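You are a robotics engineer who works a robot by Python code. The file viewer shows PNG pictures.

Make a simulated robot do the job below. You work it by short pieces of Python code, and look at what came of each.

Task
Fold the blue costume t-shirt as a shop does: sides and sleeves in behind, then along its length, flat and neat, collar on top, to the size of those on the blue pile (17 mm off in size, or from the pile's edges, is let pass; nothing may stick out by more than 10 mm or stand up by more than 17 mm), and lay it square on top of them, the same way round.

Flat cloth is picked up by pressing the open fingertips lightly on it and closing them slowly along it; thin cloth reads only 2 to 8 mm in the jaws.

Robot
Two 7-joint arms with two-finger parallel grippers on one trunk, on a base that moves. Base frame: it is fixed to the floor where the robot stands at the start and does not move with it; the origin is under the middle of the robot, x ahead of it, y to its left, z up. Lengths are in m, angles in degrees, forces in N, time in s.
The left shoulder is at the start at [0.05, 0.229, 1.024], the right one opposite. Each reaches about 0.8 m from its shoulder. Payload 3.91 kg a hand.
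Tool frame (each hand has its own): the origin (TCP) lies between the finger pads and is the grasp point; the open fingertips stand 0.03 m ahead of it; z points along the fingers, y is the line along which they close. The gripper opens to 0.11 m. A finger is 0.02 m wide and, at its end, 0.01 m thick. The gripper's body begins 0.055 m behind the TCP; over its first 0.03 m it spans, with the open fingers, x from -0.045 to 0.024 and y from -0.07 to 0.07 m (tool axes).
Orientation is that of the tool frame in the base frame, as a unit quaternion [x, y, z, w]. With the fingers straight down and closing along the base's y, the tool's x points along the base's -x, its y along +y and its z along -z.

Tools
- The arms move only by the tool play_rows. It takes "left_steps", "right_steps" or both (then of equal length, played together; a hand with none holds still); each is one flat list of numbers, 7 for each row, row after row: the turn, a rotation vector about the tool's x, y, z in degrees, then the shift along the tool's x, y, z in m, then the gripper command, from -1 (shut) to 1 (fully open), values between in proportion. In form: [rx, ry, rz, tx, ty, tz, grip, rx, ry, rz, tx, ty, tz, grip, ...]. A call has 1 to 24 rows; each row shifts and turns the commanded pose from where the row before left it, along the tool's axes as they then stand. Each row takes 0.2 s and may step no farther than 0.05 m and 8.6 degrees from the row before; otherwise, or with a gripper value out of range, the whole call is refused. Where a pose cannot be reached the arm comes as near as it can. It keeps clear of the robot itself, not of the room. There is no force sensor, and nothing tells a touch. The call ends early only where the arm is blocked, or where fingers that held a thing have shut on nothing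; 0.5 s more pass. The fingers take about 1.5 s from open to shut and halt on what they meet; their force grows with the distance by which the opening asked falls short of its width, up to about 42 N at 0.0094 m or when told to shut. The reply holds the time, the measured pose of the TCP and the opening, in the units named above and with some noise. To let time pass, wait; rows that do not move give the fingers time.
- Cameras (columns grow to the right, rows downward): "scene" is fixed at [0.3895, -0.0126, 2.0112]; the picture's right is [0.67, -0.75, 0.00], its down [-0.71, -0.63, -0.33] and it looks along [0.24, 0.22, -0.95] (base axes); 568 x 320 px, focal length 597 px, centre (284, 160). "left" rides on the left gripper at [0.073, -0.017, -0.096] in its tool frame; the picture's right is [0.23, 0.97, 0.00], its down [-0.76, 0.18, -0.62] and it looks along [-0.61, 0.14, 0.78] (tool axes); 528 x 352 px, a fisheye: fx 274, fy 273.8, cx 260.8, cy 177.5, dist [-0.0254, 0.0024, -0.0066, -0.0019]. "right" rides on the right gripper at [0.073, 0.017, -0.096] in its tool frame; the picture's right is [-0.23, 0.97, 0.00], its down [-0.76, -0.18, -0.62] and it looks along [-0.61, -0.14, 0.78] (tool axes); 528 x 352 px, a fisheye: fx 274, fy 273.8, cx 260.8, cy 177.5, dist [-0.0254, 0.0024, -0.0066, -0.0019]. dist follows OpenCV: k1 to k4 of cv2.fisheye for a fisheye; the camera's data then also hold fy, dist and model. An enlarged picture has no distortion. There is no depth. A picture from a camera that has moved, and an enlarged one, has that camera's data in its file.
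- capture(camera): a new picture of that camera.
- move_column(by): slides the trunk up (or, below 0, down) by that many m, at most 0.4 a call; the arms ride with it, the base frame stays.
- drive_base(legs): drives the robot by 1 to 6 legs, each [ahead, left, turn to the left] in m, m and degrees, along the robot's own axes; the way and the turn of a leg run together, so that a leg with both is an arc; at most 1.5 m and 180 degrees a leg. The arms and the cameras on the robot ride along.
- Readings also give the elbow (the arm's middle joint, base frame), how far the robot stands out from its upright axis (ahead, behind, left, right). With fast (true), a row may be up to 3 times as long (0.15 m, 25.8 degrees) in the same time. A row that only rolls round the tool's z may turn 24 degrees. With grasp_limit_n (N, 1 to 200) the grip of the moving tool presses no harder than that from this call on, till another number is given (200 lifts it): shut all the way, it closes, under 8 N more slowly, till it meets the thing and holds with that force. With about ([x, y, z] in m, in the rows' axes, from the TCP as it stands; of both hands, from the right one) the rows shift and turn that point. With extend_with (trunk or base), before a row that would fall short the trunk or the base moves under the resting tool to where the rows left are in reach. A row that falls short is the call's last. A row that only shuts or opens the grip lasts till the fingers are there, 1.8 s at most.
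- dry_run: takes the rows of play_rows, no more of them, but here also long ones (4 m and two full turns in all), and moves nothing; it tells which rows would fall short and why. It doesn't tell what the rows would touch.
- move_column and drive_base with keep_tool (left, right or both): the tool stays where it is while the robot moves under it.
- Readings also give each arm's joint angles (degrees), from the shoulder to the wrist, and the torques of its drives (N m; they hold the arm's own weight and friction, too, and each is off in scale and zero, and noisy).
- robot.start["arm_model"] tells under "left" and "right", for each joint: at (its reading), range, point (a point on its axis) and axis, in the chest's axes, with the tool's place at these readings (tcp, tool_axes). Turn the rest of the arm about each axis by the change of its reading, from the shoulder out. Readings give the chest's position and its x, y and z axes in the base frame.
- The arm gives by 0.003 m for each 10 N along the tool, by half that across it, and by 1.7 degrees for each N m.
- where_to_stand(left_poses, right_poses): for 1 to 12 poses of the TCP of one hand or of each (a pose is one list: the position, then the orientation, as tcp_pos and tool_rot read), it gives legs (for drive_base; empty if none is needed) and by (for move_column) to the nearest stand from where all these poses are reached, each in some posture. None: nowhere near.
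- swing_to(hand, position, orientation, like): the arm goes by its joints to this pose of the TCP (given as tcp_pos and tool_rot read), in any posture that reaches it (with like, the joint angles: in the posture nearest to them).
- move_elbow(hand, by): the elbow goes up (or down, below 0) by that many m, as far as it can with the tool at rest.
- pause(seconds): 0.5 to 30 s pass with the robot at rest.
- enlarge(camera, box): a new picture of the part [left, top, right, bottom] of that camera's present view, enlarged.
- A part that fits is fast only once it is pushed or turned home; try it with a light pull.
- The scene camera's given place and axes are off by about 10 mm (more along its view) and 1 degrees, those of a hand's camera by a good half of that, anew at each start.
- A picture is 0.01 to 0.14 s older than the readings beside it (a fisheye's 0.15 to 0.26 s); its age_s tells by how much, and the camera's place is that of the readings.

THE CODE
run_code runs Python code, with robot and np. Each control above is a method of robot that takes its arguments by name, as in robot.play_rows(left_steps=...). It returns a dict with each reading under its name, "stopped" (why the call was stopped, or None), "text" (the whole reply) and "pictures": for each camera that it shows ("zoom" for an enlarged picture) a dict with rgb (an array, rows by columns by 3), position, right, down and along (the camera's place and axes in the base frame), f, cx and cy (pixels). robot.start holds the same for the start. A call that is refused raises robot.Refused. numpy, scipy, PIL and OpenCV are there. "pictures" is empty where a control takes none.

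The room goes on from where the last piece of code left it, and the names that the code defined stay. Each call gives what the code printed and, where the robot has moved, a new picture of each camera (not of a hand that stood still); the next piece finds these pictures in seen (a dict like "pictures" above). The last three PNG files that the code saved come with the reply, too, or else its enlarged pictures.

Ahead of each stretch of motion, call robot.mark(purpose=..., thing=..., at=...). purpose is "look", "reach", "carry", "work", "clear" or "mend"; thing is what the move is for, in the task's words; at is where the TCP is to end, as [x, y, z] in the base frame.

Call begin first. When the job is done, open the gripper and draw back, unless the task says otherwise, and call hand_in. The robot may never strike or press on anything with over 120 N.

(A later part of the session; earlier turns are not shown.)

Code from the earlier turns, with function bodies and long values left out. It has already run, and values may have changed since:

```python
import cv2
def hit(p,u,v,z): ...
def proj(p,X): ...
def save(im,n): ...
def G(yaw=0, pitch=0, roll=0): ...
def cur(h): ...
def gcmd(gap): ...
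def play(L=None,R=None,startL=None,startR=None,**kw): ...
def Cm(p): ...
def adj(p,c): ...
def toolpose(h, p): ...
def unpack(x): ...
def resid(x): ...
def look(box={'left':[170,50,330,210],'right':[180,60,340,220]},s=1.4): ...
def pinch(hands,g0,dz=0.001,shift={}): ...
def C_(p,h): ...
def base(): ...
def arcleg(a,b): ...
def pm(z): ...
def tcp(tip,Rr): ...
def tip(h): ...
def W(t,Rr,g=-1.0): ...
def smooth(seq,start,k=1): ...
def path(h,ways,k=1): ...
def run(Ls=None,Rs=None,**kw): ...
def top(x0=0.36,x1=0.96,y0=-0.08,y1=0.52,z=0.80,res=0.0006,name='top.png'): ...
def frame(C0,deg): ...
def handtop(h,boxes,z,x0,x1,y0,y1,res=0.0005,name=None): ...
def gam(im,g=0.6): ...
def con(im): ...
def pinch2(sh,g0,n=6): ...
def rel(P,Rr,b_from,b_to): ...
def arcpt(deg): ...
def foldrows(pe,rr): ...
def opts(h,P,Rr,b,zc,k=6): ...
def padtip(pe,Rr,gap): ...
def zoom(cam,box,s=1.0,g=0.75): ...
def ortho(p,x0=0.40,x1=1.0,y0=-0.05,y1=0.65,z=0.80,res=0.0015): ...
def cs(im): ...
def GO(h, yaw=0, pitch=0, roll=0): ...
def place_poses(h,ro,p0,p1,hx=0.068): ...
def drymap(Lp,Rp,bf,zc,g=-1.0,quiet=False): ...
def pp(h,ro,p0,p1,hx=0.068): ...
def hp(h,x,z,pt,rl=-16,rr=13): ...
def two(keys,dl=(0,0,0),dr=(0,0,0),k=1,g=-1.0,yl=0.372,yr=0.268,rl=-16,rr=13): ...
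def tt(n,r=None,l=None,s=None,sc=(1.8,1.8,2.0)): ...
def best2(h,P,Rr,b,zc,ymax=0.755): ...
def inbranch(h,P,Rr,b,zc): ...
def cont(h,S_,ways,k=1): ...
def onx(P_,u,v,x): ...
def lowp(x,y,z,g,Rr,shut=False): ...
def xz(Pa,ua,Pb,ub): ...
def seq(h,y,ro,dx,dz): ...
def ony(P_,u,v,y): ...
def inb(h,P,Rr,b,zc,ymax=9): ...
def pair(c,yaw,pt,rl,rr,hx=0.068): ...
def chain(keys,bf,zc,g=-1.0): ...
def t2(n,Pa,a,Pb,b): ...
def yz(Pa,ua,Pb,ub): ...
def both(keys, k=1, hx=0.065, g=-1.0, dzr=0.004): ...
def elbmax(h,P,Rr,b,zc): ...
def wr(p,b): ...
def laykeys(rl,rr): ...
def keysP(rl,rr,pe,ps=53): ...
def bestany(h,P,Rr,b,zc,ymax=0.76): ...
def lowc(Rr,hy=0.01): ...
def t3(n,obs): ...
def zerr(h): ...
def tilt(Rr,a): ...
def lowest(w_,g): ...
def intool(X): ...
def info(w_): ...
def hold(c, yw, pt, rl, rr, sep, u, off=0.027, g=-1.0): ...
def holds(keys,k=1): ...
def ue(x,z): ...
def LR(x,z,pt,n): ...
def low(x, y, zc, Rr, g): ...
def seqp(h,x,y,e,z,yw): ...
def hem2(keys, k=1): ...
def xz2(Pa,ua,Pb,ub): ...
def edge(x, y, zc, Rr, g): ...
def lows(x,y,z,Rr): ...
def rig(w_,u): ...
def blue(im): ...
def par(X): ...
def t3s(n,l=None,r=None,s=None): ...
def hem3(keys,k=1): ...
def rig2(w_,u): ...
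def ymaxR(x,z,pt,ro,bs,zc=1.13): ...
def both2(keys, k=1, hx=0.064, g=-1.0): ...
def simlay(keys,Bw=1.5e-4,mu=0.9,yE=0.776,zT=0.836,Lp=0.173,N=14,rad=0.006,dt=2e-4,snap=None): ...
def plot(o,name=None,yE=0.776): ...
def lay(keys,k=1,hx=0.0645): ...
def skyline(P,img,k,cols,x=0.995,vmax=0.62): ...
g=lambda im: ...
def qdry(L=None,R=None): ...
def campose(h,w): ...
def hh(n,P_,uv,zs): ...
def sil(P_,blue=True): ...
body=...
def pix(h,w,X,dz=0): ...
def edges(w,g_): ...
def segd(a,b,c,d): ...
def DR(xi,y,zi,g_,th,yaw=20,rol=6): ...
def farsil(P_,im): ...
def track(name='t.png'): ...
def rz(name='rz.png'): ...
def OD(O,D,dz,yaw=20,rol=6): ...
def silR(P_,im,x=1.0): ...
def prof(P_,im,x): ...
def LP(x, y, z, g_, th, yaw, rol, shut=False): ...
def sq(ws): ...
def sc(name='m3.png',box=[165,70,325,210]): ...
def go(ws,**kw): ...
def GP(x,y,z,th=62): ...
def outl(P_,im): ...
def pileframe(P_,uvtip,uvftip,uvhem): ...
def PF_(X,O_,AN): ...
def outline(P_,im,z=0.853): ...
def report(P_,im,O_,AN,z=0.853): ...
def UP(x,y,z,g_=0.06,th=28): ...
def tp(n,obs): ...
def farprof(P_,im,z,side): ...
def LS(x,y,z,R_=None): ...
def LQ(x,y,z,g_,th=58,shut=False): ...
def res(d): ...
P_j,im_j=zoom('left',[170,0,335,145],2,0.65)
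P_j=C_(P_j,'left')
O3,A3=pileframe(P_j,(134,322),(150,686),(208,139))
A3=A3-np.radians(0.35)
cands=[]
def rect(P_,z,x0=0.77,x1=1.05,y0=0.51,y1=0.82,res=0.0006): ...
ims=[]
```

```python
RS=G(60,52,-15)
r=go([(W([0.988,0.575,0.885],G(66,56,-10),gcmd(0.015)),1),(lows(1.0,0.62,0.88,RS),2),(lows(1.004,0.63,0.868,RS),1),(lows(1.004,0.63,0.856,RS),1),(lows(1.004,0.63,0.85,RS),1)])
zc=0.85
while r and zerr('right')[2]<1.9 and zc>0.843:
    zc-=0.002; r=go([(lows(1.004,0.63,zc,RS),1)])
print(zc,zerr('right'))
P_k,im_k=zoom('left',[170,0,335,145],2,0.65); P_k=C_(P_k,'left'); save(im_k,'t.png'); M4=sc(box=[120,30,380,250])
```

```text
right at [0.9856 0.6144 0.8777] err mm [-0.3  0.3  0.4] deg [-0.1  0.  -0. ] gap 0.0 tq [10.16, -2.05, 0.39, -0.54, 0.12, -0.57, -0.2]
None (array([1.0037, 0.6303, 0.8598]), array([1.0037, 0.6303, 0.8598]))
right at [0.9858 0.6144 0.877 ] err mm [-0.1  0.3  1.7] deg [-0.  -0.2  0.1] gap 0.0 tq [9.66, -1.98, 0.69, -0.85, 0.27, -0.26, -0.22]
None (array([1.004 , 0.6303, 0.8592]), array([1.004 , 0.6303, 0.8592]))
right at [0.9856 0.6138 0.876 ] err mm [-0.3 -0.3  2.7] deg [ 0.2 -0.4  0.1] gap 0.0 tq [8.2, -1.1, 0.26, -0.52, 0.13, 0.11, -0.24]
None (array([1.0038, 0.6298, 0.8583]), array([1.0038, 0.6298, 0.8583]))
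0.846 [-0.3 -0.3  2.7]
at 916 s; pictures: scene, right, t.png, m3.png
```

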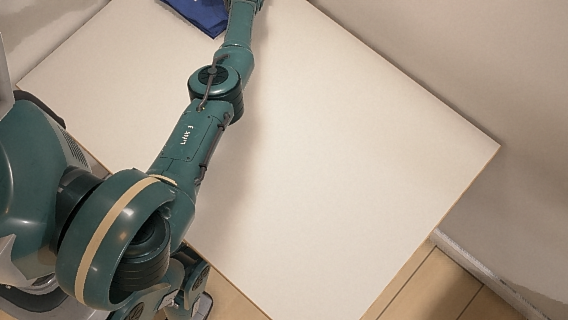

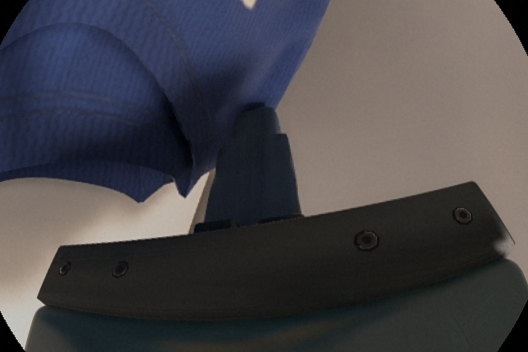

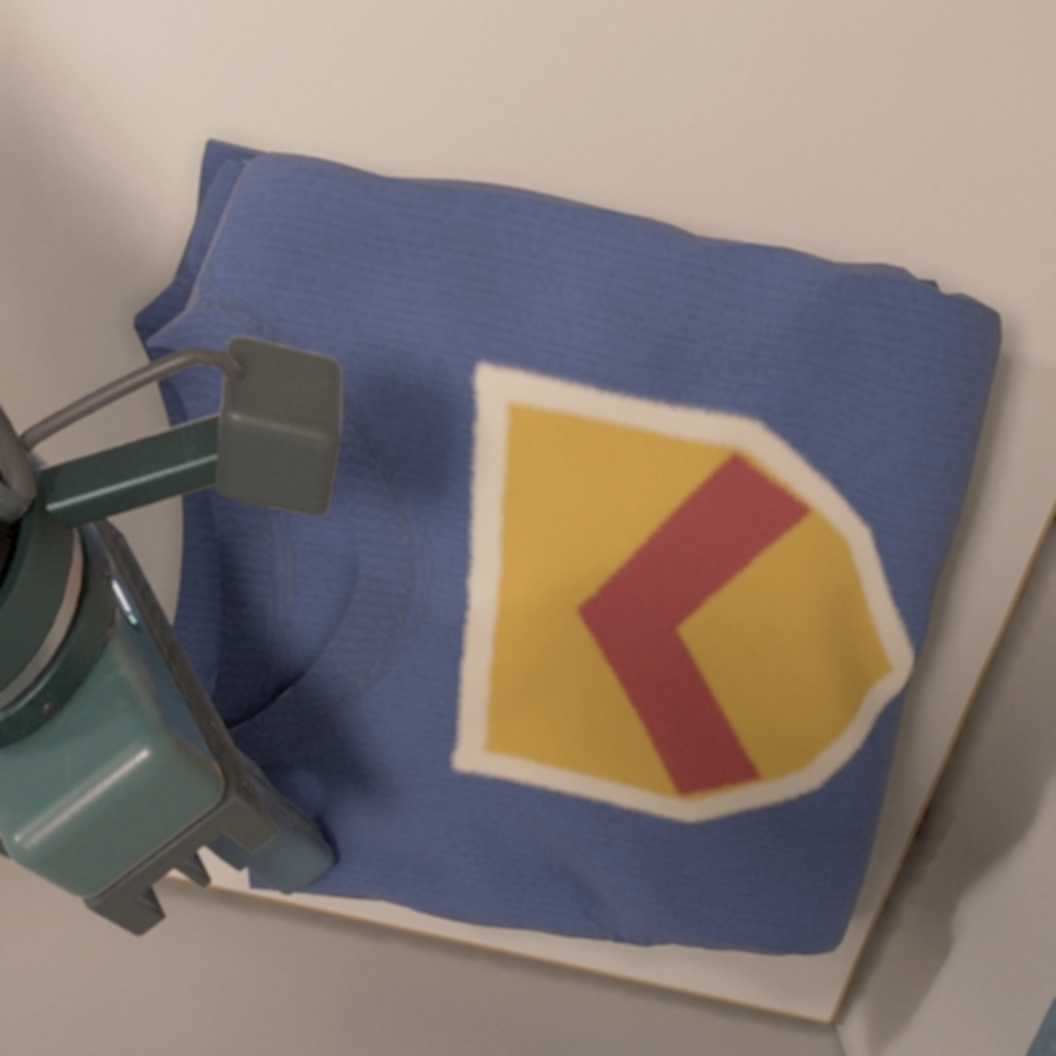

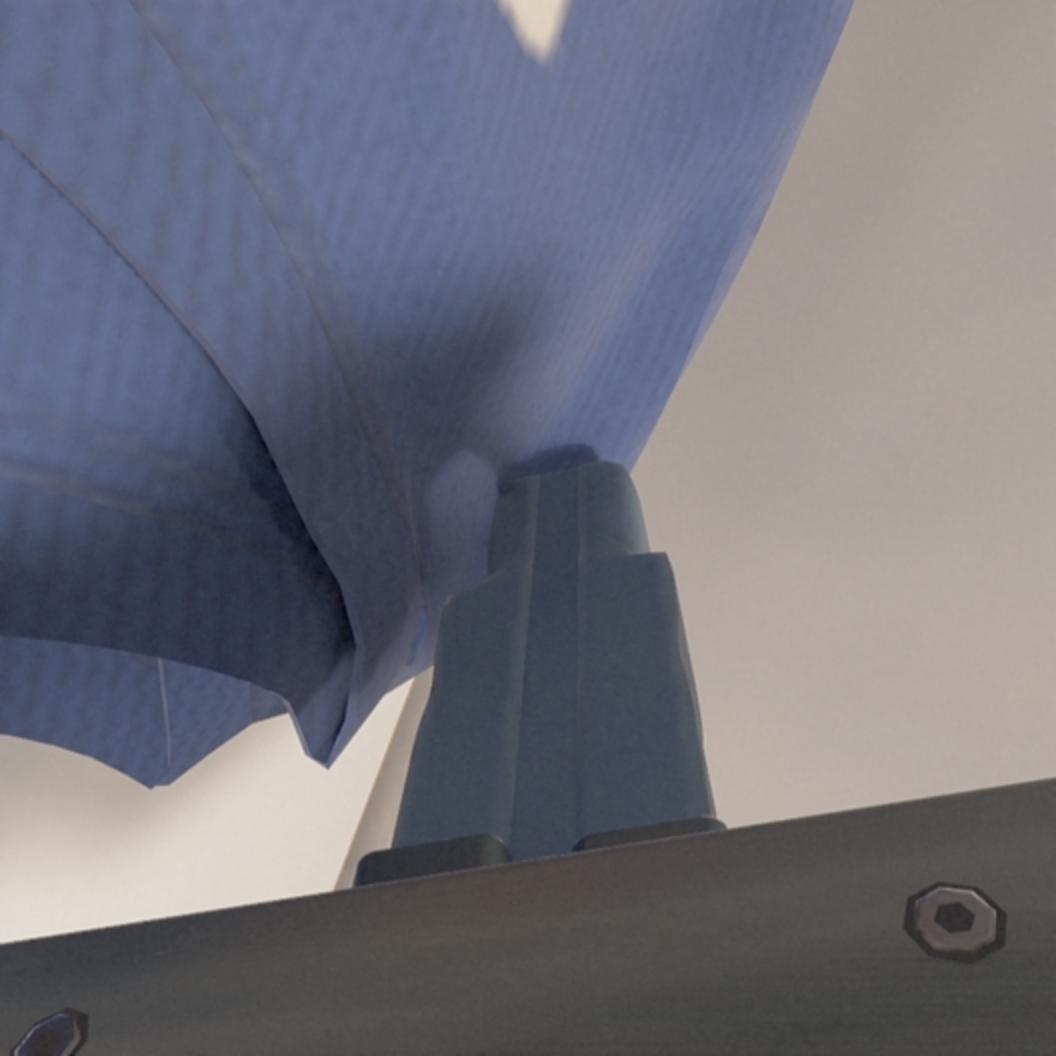

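```python
r=go([(lows(1.0055,0.619,0.846,RS),4)])
P_k2,im_k2=zoom('left',[170,0,335,145],2,0.65); save(im_k2,'t0.png')
Rs=sq([(lows(1.005,0.62,0.857,RS),1),(lows(1.0,0.612,0.88,RS),1),(W([0.975,0.54,0.925],G(72,44,-10),gcmd(0.06)),3),(W([0.965,0.50,0.94],G(82,40,-6),1.0),2)])
ok,tx=qdry(None,Rs); print(ok,tx[:150])
if ok:
    robot.mark(purpose='clear',thing='blue costume t-shirt',at=list(map(float,Rs[-1][0])))
    r=run(None,Rs); print(r['stopped'])
    P_l,im_l=zoom('left',[170,0,335,145],2,0.65); P_l=C_(P_l,'left'); save(im_l,'t.png')
    y3,z3=zoom('right',[220,10,350,120],2,0.65); save(z3,'y3.png'); Y3=C_(y3,'right')
```

```text
right at [0.9867 0.6043 0.8753] err mm [-0.7  1.2  2. ] deg [ 0.4 -0.2  0.1] gap 0.0 tq [8.7, 0.95, 0.29, -1.16, -0.04, 0.03, -0.16]
None (array([1.0049, 0.6204, 0.8576]), array([1.0049, 0.6204, 0.8576]))
True every row is in reach
right at [0.9583 0.4809 0.9628] err mm [-0.9 -0.5 -0.1] deg [-0.2 -0.1 -0. ] gap 0.1098 tq [10.73, 0.24, 2.93, -0.14, 0.48, -0.43, -0.09]
None
at 919 s; pictures: scene, right, t0.png, t.png, y3.png
```

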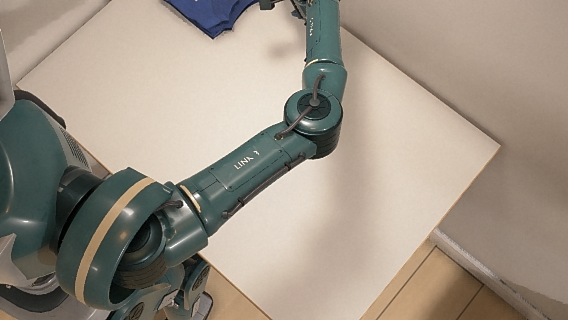

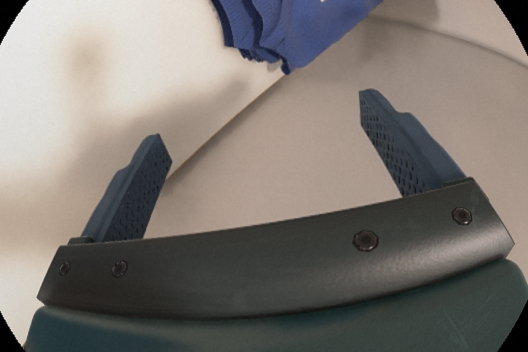

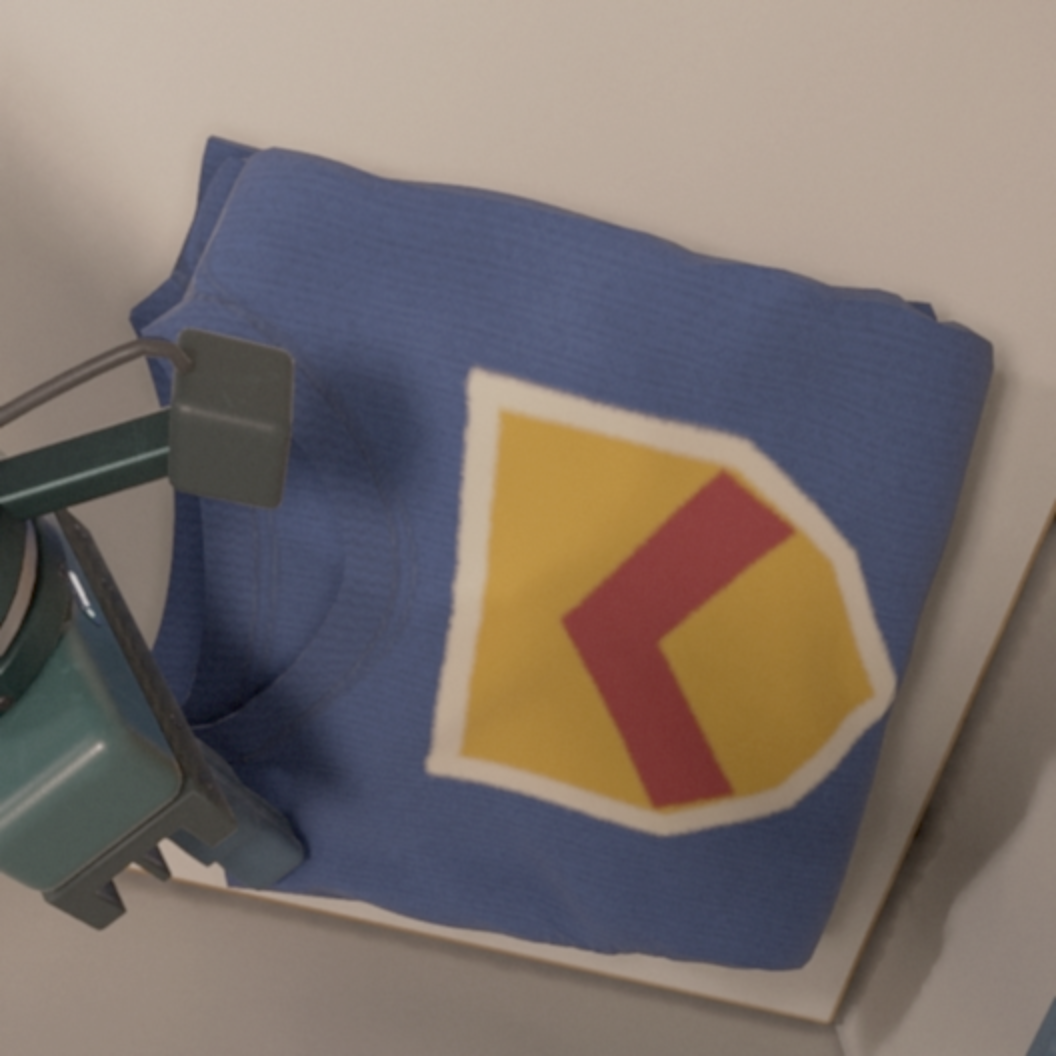

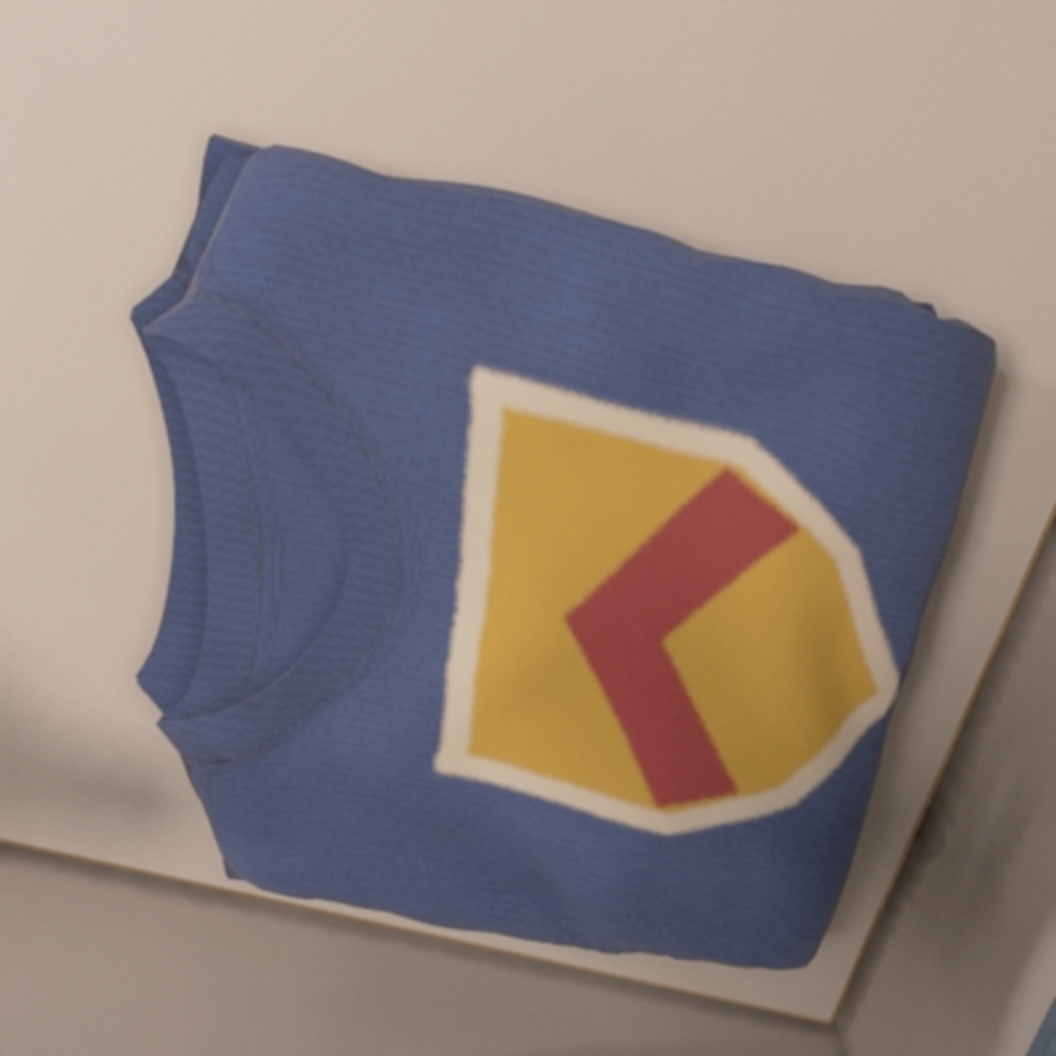

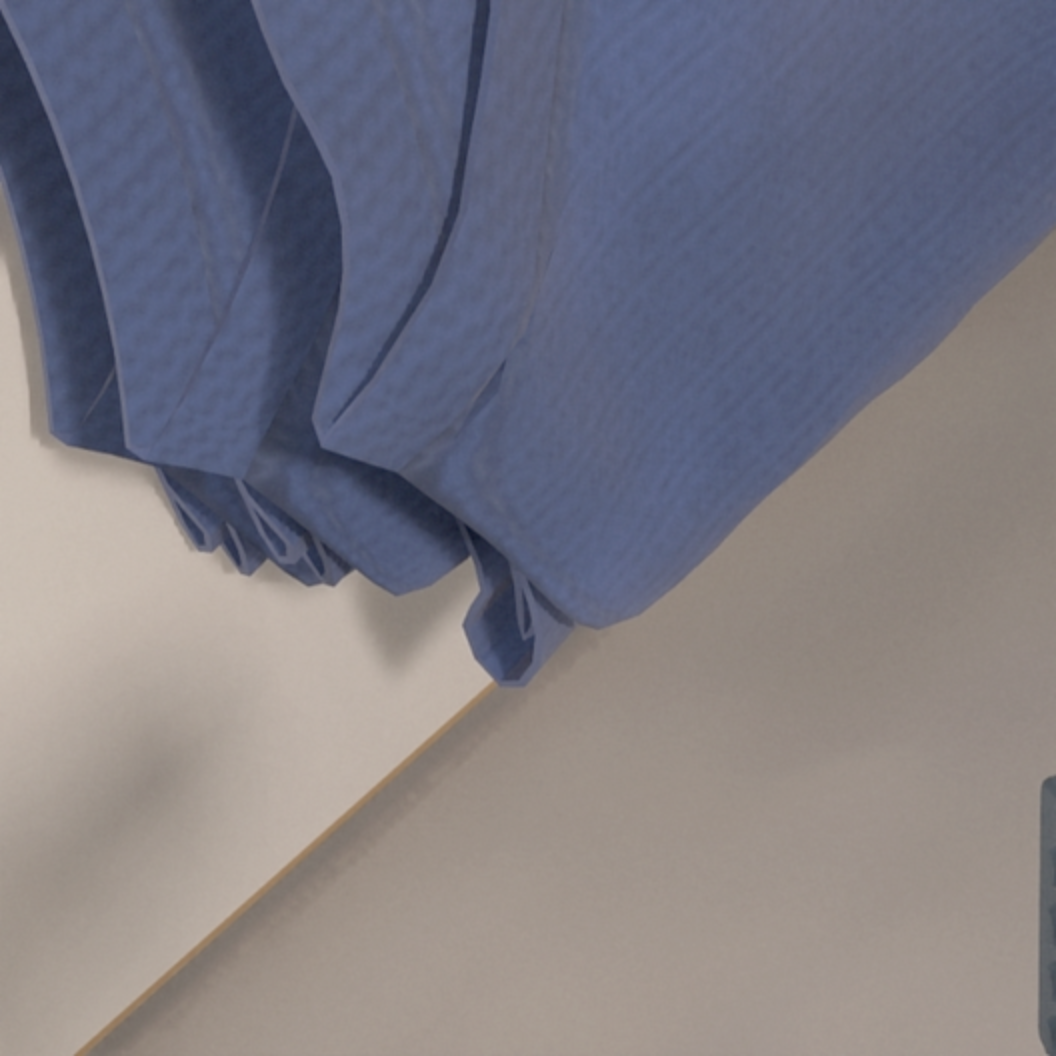

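```python
O4,A4=pileframe(P_l,(131,316),(137,678),(213,135)); A4=A4-np.radians(0.35)
report(P_l,im_l,O4,A4,0.854)
for n_,uv,z in[('near tip',(143,333),0.848),('far tip',(157,722),0.849),('hem',(228,876),0.84),('pile hem',(213,135),0.82),('pile fold corner',(932,304),0.825)]: print(n_,PF_(hit(P_l,uv[0]/2,uv[1]/2,z),O4,A4).round(1))
print('centre',(O4+0.111*np.array([-np.sin(A4),np.cos(A4)])).round(4))
a=t3('pile far tip',[(P_l,(137,678),2),(Y3,(126,447),2)]); b=t3('far tip',[(P_l,(157,722),2),(Y3,(313,420),2)]); c=t3('hem',[(P_l,(228,876),2),(Y3,(523,685),2)])
print(PF_(np.array([a,b,c]),O4,A4).round(1))
for z in (0.851,0.855):
    s1=hit(Y3,597/2,628/2,z); s0=hit(Y3,455/2,512/2,z); d_=(s1-s0)[:2]; d_/=np.linalg.norm(d_)
    print(z,PF_(np.array([s0,s1]),O4,A4).round(1),'hem beyond seam mm',round(abs(np.cross(d_,(c-s0)[:2]))*1000,1),'to corner',round(np.linalg.norm((c-s1)[:2])*1000,1))
for t,R_ in [([0.88,0.50,0.91],(88,50,12)),([0.87,0.48,0.92],(85,48,14)),([0.86,0.48,0.93],(80,45,15))]:
    w=W(t,G(*R_),1.0); ok,tx=qdry(None,path('right',[(w,5)],1))
    print(t,R_,ok,campose('right',w)[0].round(3),[pix('right',w,X) for X in [[0.82,0.78,0.87],[0.9,0.78,0.87],[1.0,0.79,0.87],[0.82,0.59,0.85]]],(body@w[1].as_matrix().T+w[0])[:,2].min().round(3),tx[28:100])
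```

```text
pile tips [0.8687 0.5627] [0.9669 0.5711] hem [0.8241 0.5788] heading 4.89
y    [ 35  50  65  80  95 110 125 140 155 170 185 200 215]
near [-94 -95 -94 -95 -96 -96 -95 -94 -93 -93 -93 -93 -90]
far  [ 98 101 101 101 103 104 104 104 104 102 102 102 101]
fold [226 227 229 228  95 228 230 230 230]
near tip [-49.4   7.2]
far tip [53.2 10.8]
hem [105.7  32. ]
pile hem [-92.5  19.2]
pile fold corner [-90.9 213.3]
centre [0.909  0.6775]
pile far tip [0.9679 0.5705 0.8239] [array([ 0. , -0.4]), array([0.6, 0.9])]
far tip [0.9694 0.5818 0.8478] [array([ 0.3, -1.8]), array([2.4, 4.3])]
hem [1.0207 0.6071 0.8402] [array([-0.1,  0.2]), array([-0.2, -0.6])]
[[ 50.2  -0.3]
 [ 52.6  10.8]
 [105.8  32. ]]
0.851 [[71.2 22.9]
 [99.6 38.9]] hem beyond seam mm 9.0 to corner 9.2
0.855 [[68.7 19.9]
 [96.5 35.6]] hem beyond seam mm 7.7 to corner 9.9
[0.88, 0.5, 0.91] (88, 50, 12) True [0.832 0.407 1.012] [(365, 18), (374, 74), (383, 136), (262, 32)] 0.878 
[0.87, 0.48, 0.92] (85, 48, 14) True [0.822 0.391 1.026] [(369, 20), (380, 73), (390, 132), (274, 39)] 0.889 
[0.86, 0.48, 0.93] (80, 45, 15) True [0.807 0.401 1.041] [(370, 12), (383, 65), (396, 122), (271, 44)] 0.9
at 919 s; pictures: scene
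```

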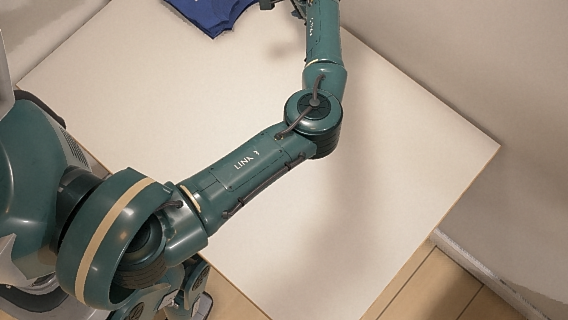

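```python
import inspect
r=robot.capture(camera='scene'); 
from PIL import Image
Image.fromarray(r['pictures']['scene']['rgb']).resize((1136,640)).save('sc.png')
r2=robot.capture(camera='right'); Image.fromarray(r2['pictures']['right']['rgb']).resize((1056,704)).save('rr.png')
r3=robot.capture(camera='left'); Image.fromarray(r3['pictures']['left']['rgb']).resize((1056,704)).save('ll.png')
print(r3['text'][:1500])
```

```text
taken
at 919 s; pictures: sc.png, rr.png, ll.png
```

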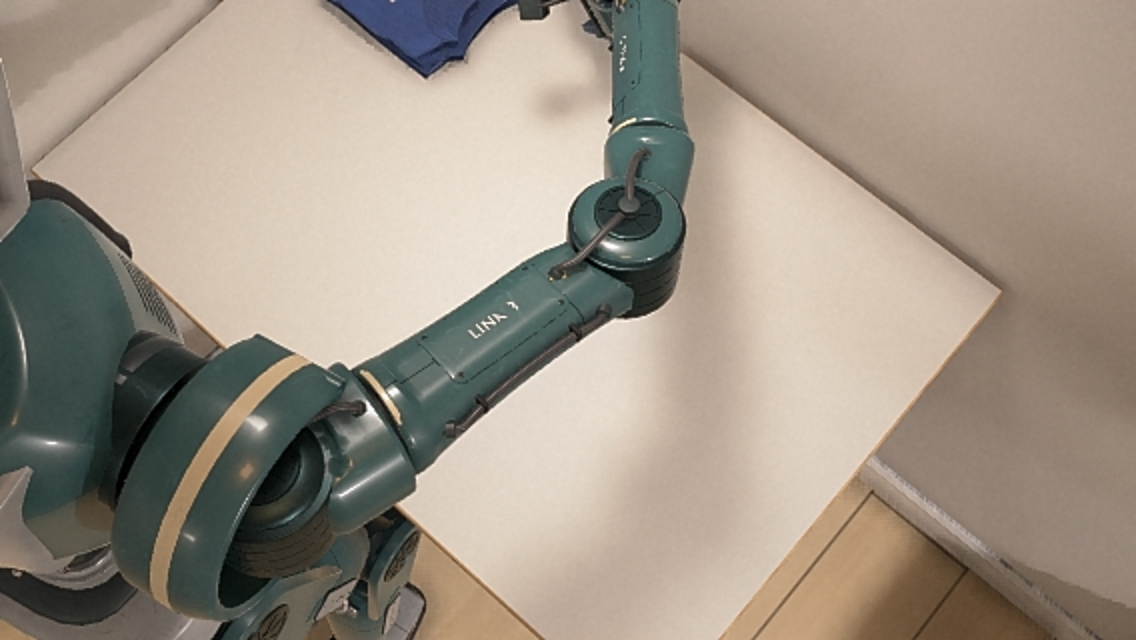

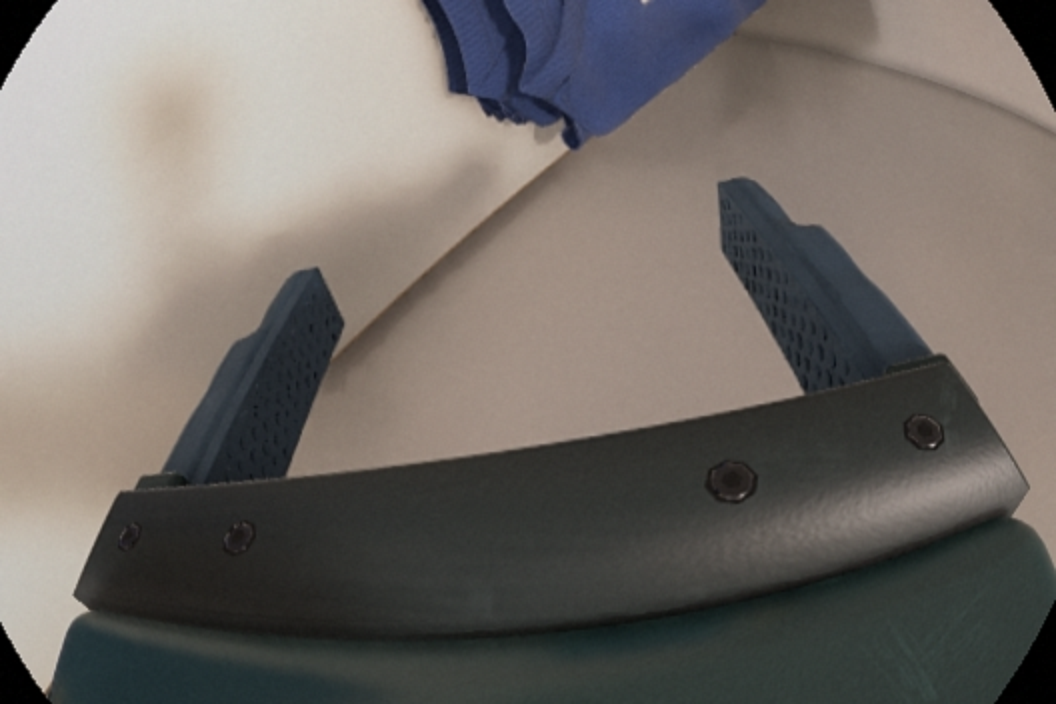

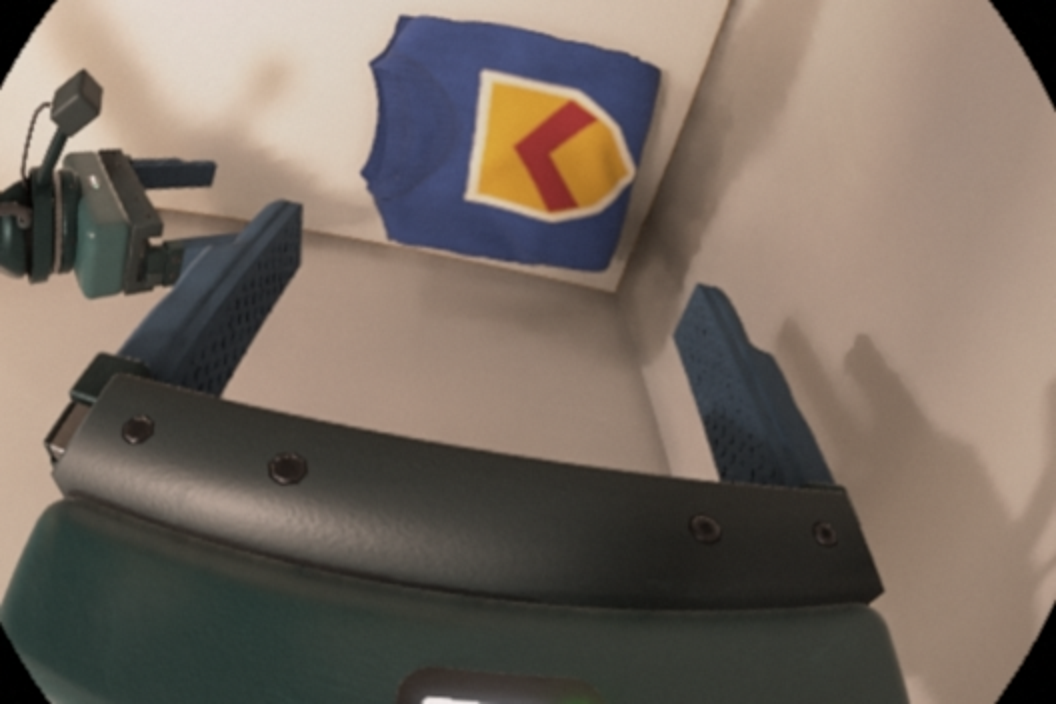

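```python
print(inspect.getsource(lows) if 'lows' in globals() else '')
Rs=path('right',[(W([0.87,0.48,0.92],G(85,48,14),1.0),8)])
ok,tx=qdry(None,Rs); print(ok,tx[:300])
try: print(lows(Rs))
except Exception as e: print(e)
print(cur('right')[0], Rs[-1][0])
```

```text
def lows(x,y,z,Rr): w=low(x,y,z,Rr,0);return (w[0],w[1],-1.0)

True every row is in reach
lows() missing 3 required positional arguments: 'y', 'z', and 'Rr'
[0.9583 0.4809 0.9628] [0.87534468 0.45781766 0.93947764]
at 919 s; pictures: scene
```

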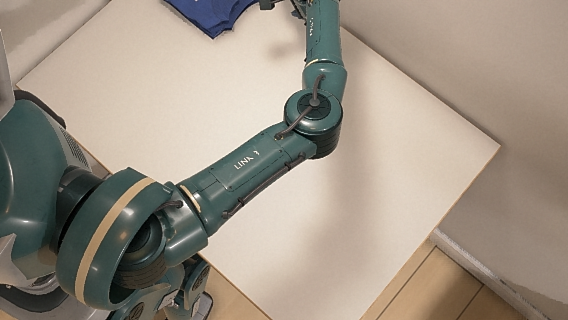

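```python
robot.mark(purpose='clear',thing='blue costume t-shirt',at=list(map(float,Rs[-1][0])))
r=run(None,Rs); print(r['stopped'], cur('right')[0])
P_r,im_r=zoom('right',[250,0,420,150],1.0); print(im_r.shape); save(im_r,'zr.png')
P_l,im_l=zoom('left',[170,0,335,145],1.0); save(im_l,'zl.png'); print(im_l.shape)
```

```text
right at [0.8742 0.4578 0.9391] err mm [-1.1 -0.  -0.4] deg [-0.  -0.3 -0.1] gap 0.1098 tq [9.32, 0.91, 3.88, 0.73, 1.12, -0.02, -0.22]
None [0.8742 0.4578 0.9391]
(528, 528, 3)
(528, 528, 3)
at 921 s; pictures: scene, right, zr.png, zl.png
```

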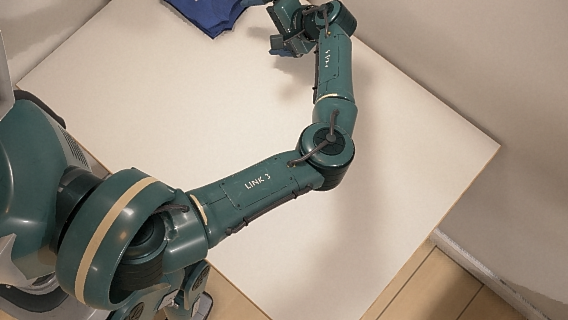

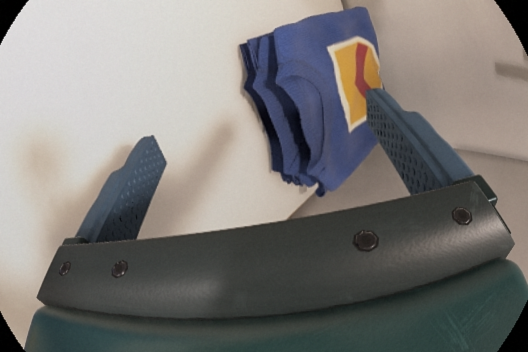

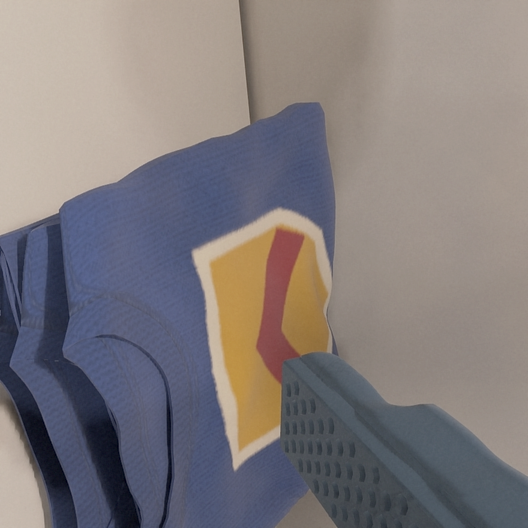

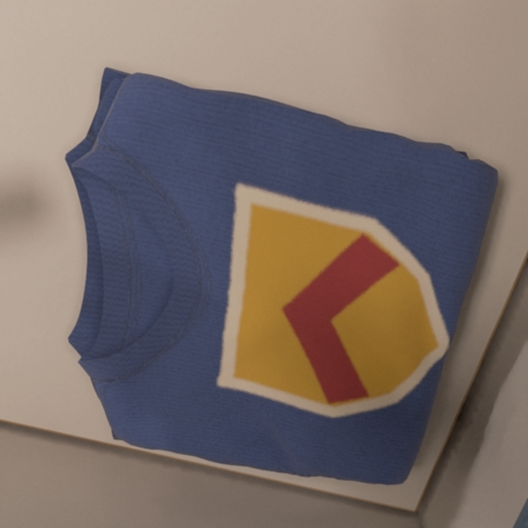

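```python
Pr=C_(P_r,'right'); Pl=C_(P_l,'left')
pts={'shield top near':((192,251),(236,184)),'shield top far':((234,470),(218,385)),'chev apex':((256,347),(282,311)),'chev near up':((276,227),(364,233)),'chev near low':((305,235),(400,264)),'chev inner':((281,330),(331,320)),'shield near sh':((281,208),(376,217)),'shield 2':((321,228),(428,272)),'fold near corner':((320,103),(497,169)),'collar near':((62,349),(72,165)),'shoulder near':((62,207),(131,73))}
for k,(a,b) in pts.items(): t3(k,[(Pr,a,1),(Pl,b,1)])
P2,im2=zoom('right',[335,0,400,65],1.5); save(im2,'zr2.png')
P3,im3=zoom('right',[345,55,400,110],1.5); save(im3,'zr3.png')
P4,im4=zoom('right',[230,0,400,200],1.6); save(im4,'zr4.png')
```

```text
shield top near [0.8505 0.654  0.8607] [array([1. , 3.5]), array([ 0.5, -3.3])]
shield top far [0.9578 0.6664 0.8598] [array([1. , 2.6]), array([ 1. , -2.3])]
chev apex [0.9036 0.6924 0.8652] [array([1.3, 4.2]), array([ 1.2, -4. ])]
chev near up [0.8546 0.7242 0.865 ] [array([0.8, 3.4]), array([ 0.9, -3.3])]
chev near low [0.8633 0.7472 0.8688] [array([0.8, 3.4]), array([ 1. , -3.4])]
chev inner [0.9024 0.7206 0.8649] [array([0.7, 2.4]), array([ 0.8, -2.4])]
shield near sh [0.8464 0.7276 0.8664] [array([0.4, 1.7]), array([ 0.4, -1.7])]
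shield 2 [0.8631 0.763  0.8705] [array([0.7, 3.1]), array([ 1. , -3.1])]
fold near corner [0.8088 0.7793 0.8664] [array([0.8, 5. ]), array([ 1.4, -5.1])]
collar near [0.8657 0.5711 0.8515] [array([0.8, 2.2]), array([ 0.2, -2. ])]
shoulder near [0.8202 0.5946 0.8463] [array([0.8, 2.5]), array([ 0. , -2.3])]
at 921 s; pictures: zr2.png, zr3.png, zr4.png
```

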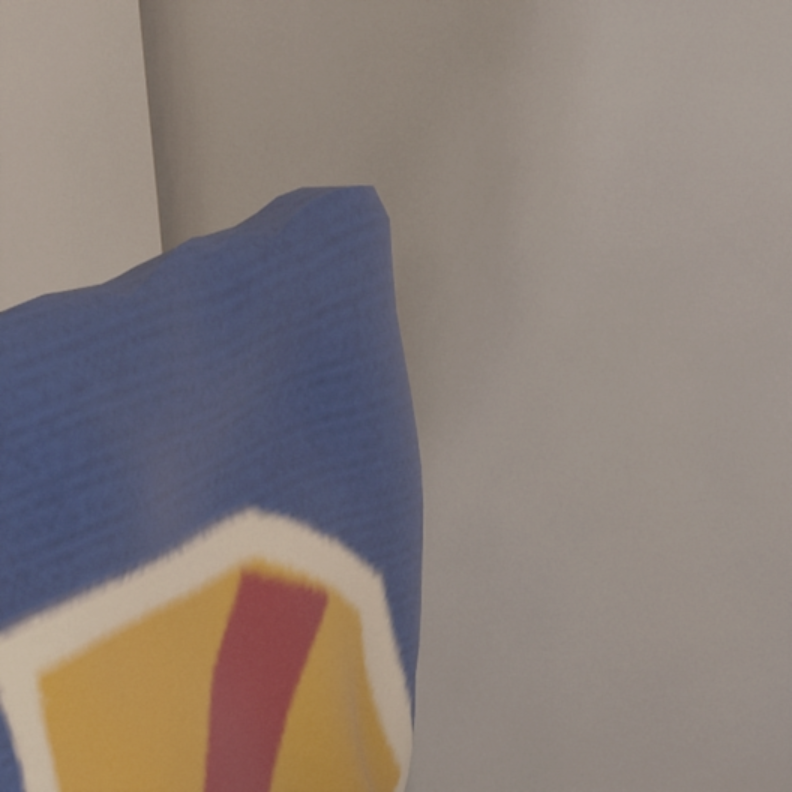

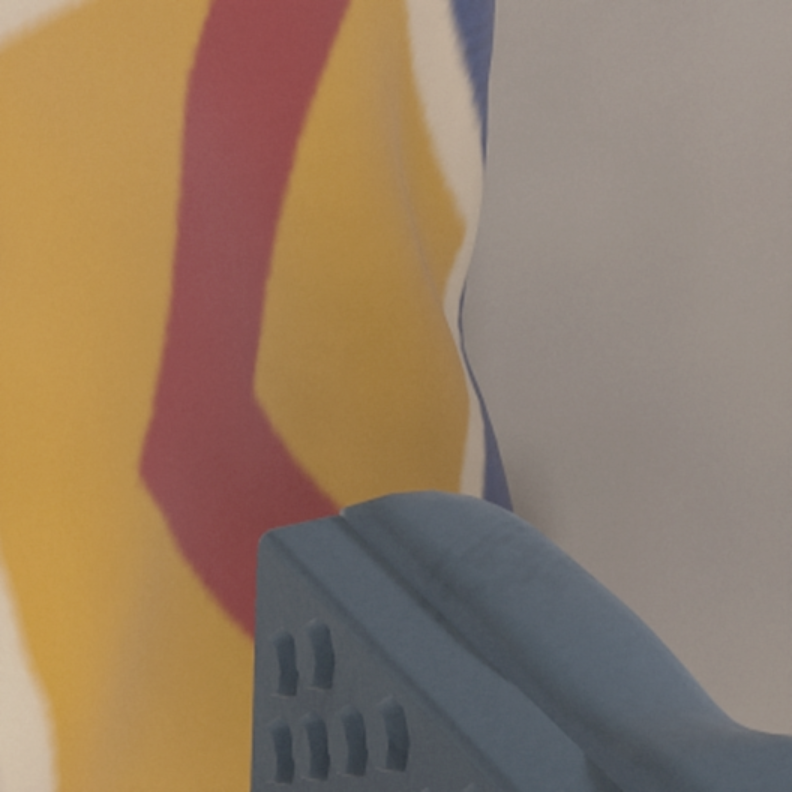

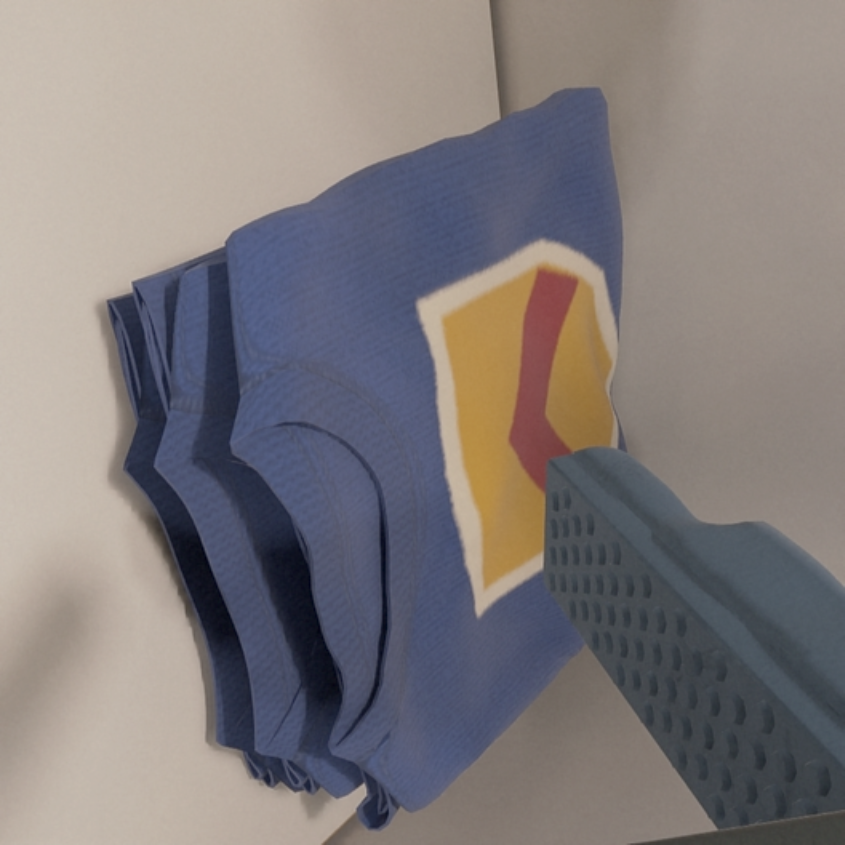

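```python
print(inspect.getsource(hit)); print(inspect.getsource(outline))
def ray(P,u,v):
    d=np.array(P['along'])+np.array(P['right'])*(u-P['cx'])/P['f']+np.array(P['down'])*(v-P['cy'])/P['f']
    return np.array(P['position']),d
print(type(Pr), list(Pr.keys()) if isinstance(Pr,dict) else None)
for uv in [(324,112),(326,140),(332,175),(335,200),(335,240),(333,275),(331,300),(328,318),(333,345)]:
    o,d=ray(Pr,*uv)
    print(uv,[ (o+d*(y-o[1])/d[1]).round(4).tolist() for y in (0.765,0.775,0.785)])
report(Pl,im_l,O4,A4,0.854)
```

```text
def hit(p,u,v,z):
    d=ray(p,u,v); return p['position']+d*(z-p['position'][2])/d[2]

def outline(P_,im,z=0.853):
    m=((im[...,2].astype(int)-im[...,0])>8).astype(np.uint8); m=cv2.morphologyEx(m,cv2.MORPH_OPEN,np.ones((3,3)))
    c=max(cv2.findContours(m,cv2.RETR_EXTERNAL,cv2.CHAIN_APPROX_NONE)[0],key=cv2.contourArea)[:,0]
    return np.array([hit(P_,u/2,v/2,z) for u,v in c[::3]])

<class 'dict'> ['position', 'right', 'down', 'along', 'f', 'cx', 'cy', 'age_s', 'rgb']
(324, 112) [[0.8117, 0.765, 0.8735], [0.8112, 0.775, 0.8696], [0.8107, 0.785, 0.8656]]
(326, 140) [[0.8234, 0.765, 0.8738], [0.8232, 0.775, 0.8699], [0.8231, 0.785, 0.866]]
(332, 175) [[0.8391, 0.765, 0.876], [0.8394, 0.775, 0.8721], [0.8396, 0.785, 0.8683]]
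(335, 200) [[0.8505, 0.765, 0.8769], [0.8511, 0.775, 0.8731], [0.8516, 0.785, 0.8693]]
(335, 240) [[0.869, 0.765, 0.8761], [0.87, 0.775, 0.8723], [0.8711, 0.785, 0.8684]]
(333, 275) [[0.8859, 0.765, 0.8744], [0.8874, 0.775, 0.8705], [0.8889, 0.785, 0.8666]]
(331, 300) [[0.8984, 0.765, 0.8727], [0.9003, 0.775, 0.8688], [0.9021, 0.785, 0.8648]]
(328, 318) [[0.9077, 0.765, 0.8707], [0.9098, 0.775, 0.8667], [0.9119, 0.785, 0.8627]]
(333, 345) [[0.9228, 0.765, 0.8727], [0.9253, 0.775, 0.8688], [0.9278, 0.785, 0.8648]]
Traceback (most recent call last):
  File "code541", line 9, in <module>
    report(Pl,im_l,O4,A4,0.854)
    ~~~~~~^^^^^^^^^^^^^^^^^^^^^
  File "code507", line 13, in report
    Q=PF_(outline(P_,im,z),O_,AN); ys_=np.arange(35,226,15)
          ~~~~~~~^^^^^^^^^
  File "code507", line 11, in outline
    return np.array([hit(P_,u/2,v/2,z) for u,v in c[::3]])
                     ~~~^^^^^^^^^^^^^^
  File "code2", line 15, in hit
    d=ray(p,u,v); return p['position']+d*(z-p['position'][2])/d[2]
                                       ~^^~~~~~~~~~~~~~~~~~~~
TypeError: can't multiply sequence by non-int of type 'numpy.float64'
at 921 s; pictures: none, as the robot has not moved
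```

```python
def ray(P,u,v):
    return np.array(P['along'])+np.array(P['right'])*(u-P['cx'])/P['f']+np.array(P['down'])*(v-P['cy'])/P['f']
P_l,im_l=zoom('left',[170,0,335,145],2.0); save(im_l,'zl.png')
Pl=C_(P_l,'left')
report(Pl,im_l,O4,A4,0.854)
P5,im5=zoom('right',[275,150,350,215],1.5); save(im5,'zr5.png')
```

```text
y    [ 35  50  65  80  95 110 125 140 155 170 185 200 215]
near [-94 -95 -94 -95 -96 -96 -95 -94 -93 -93 -93 -93 -90]
far  [ 98 101 101 101 103 104 104 104 104 102 103 102 101]
fold [226 227 228 228  95 228 230 230 230]
at 921 s; pictures: zl.png, zr5.png
```

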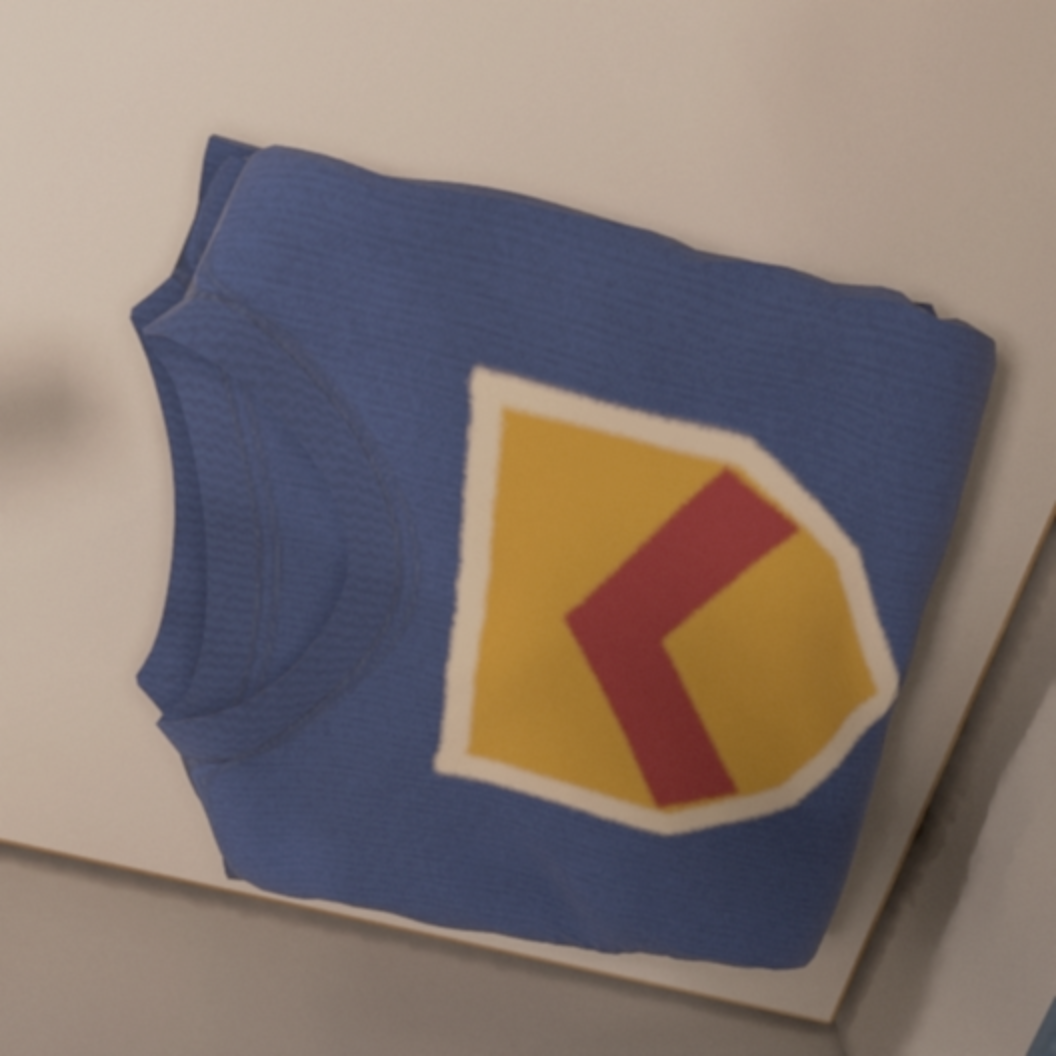

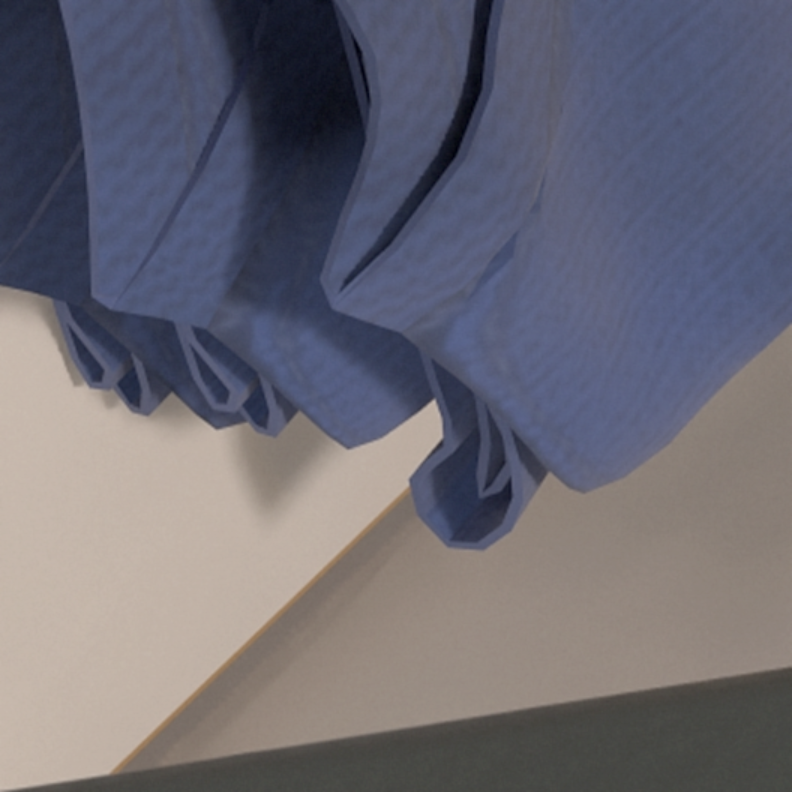

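Request:
hand_in()

```text
Handed in.
```

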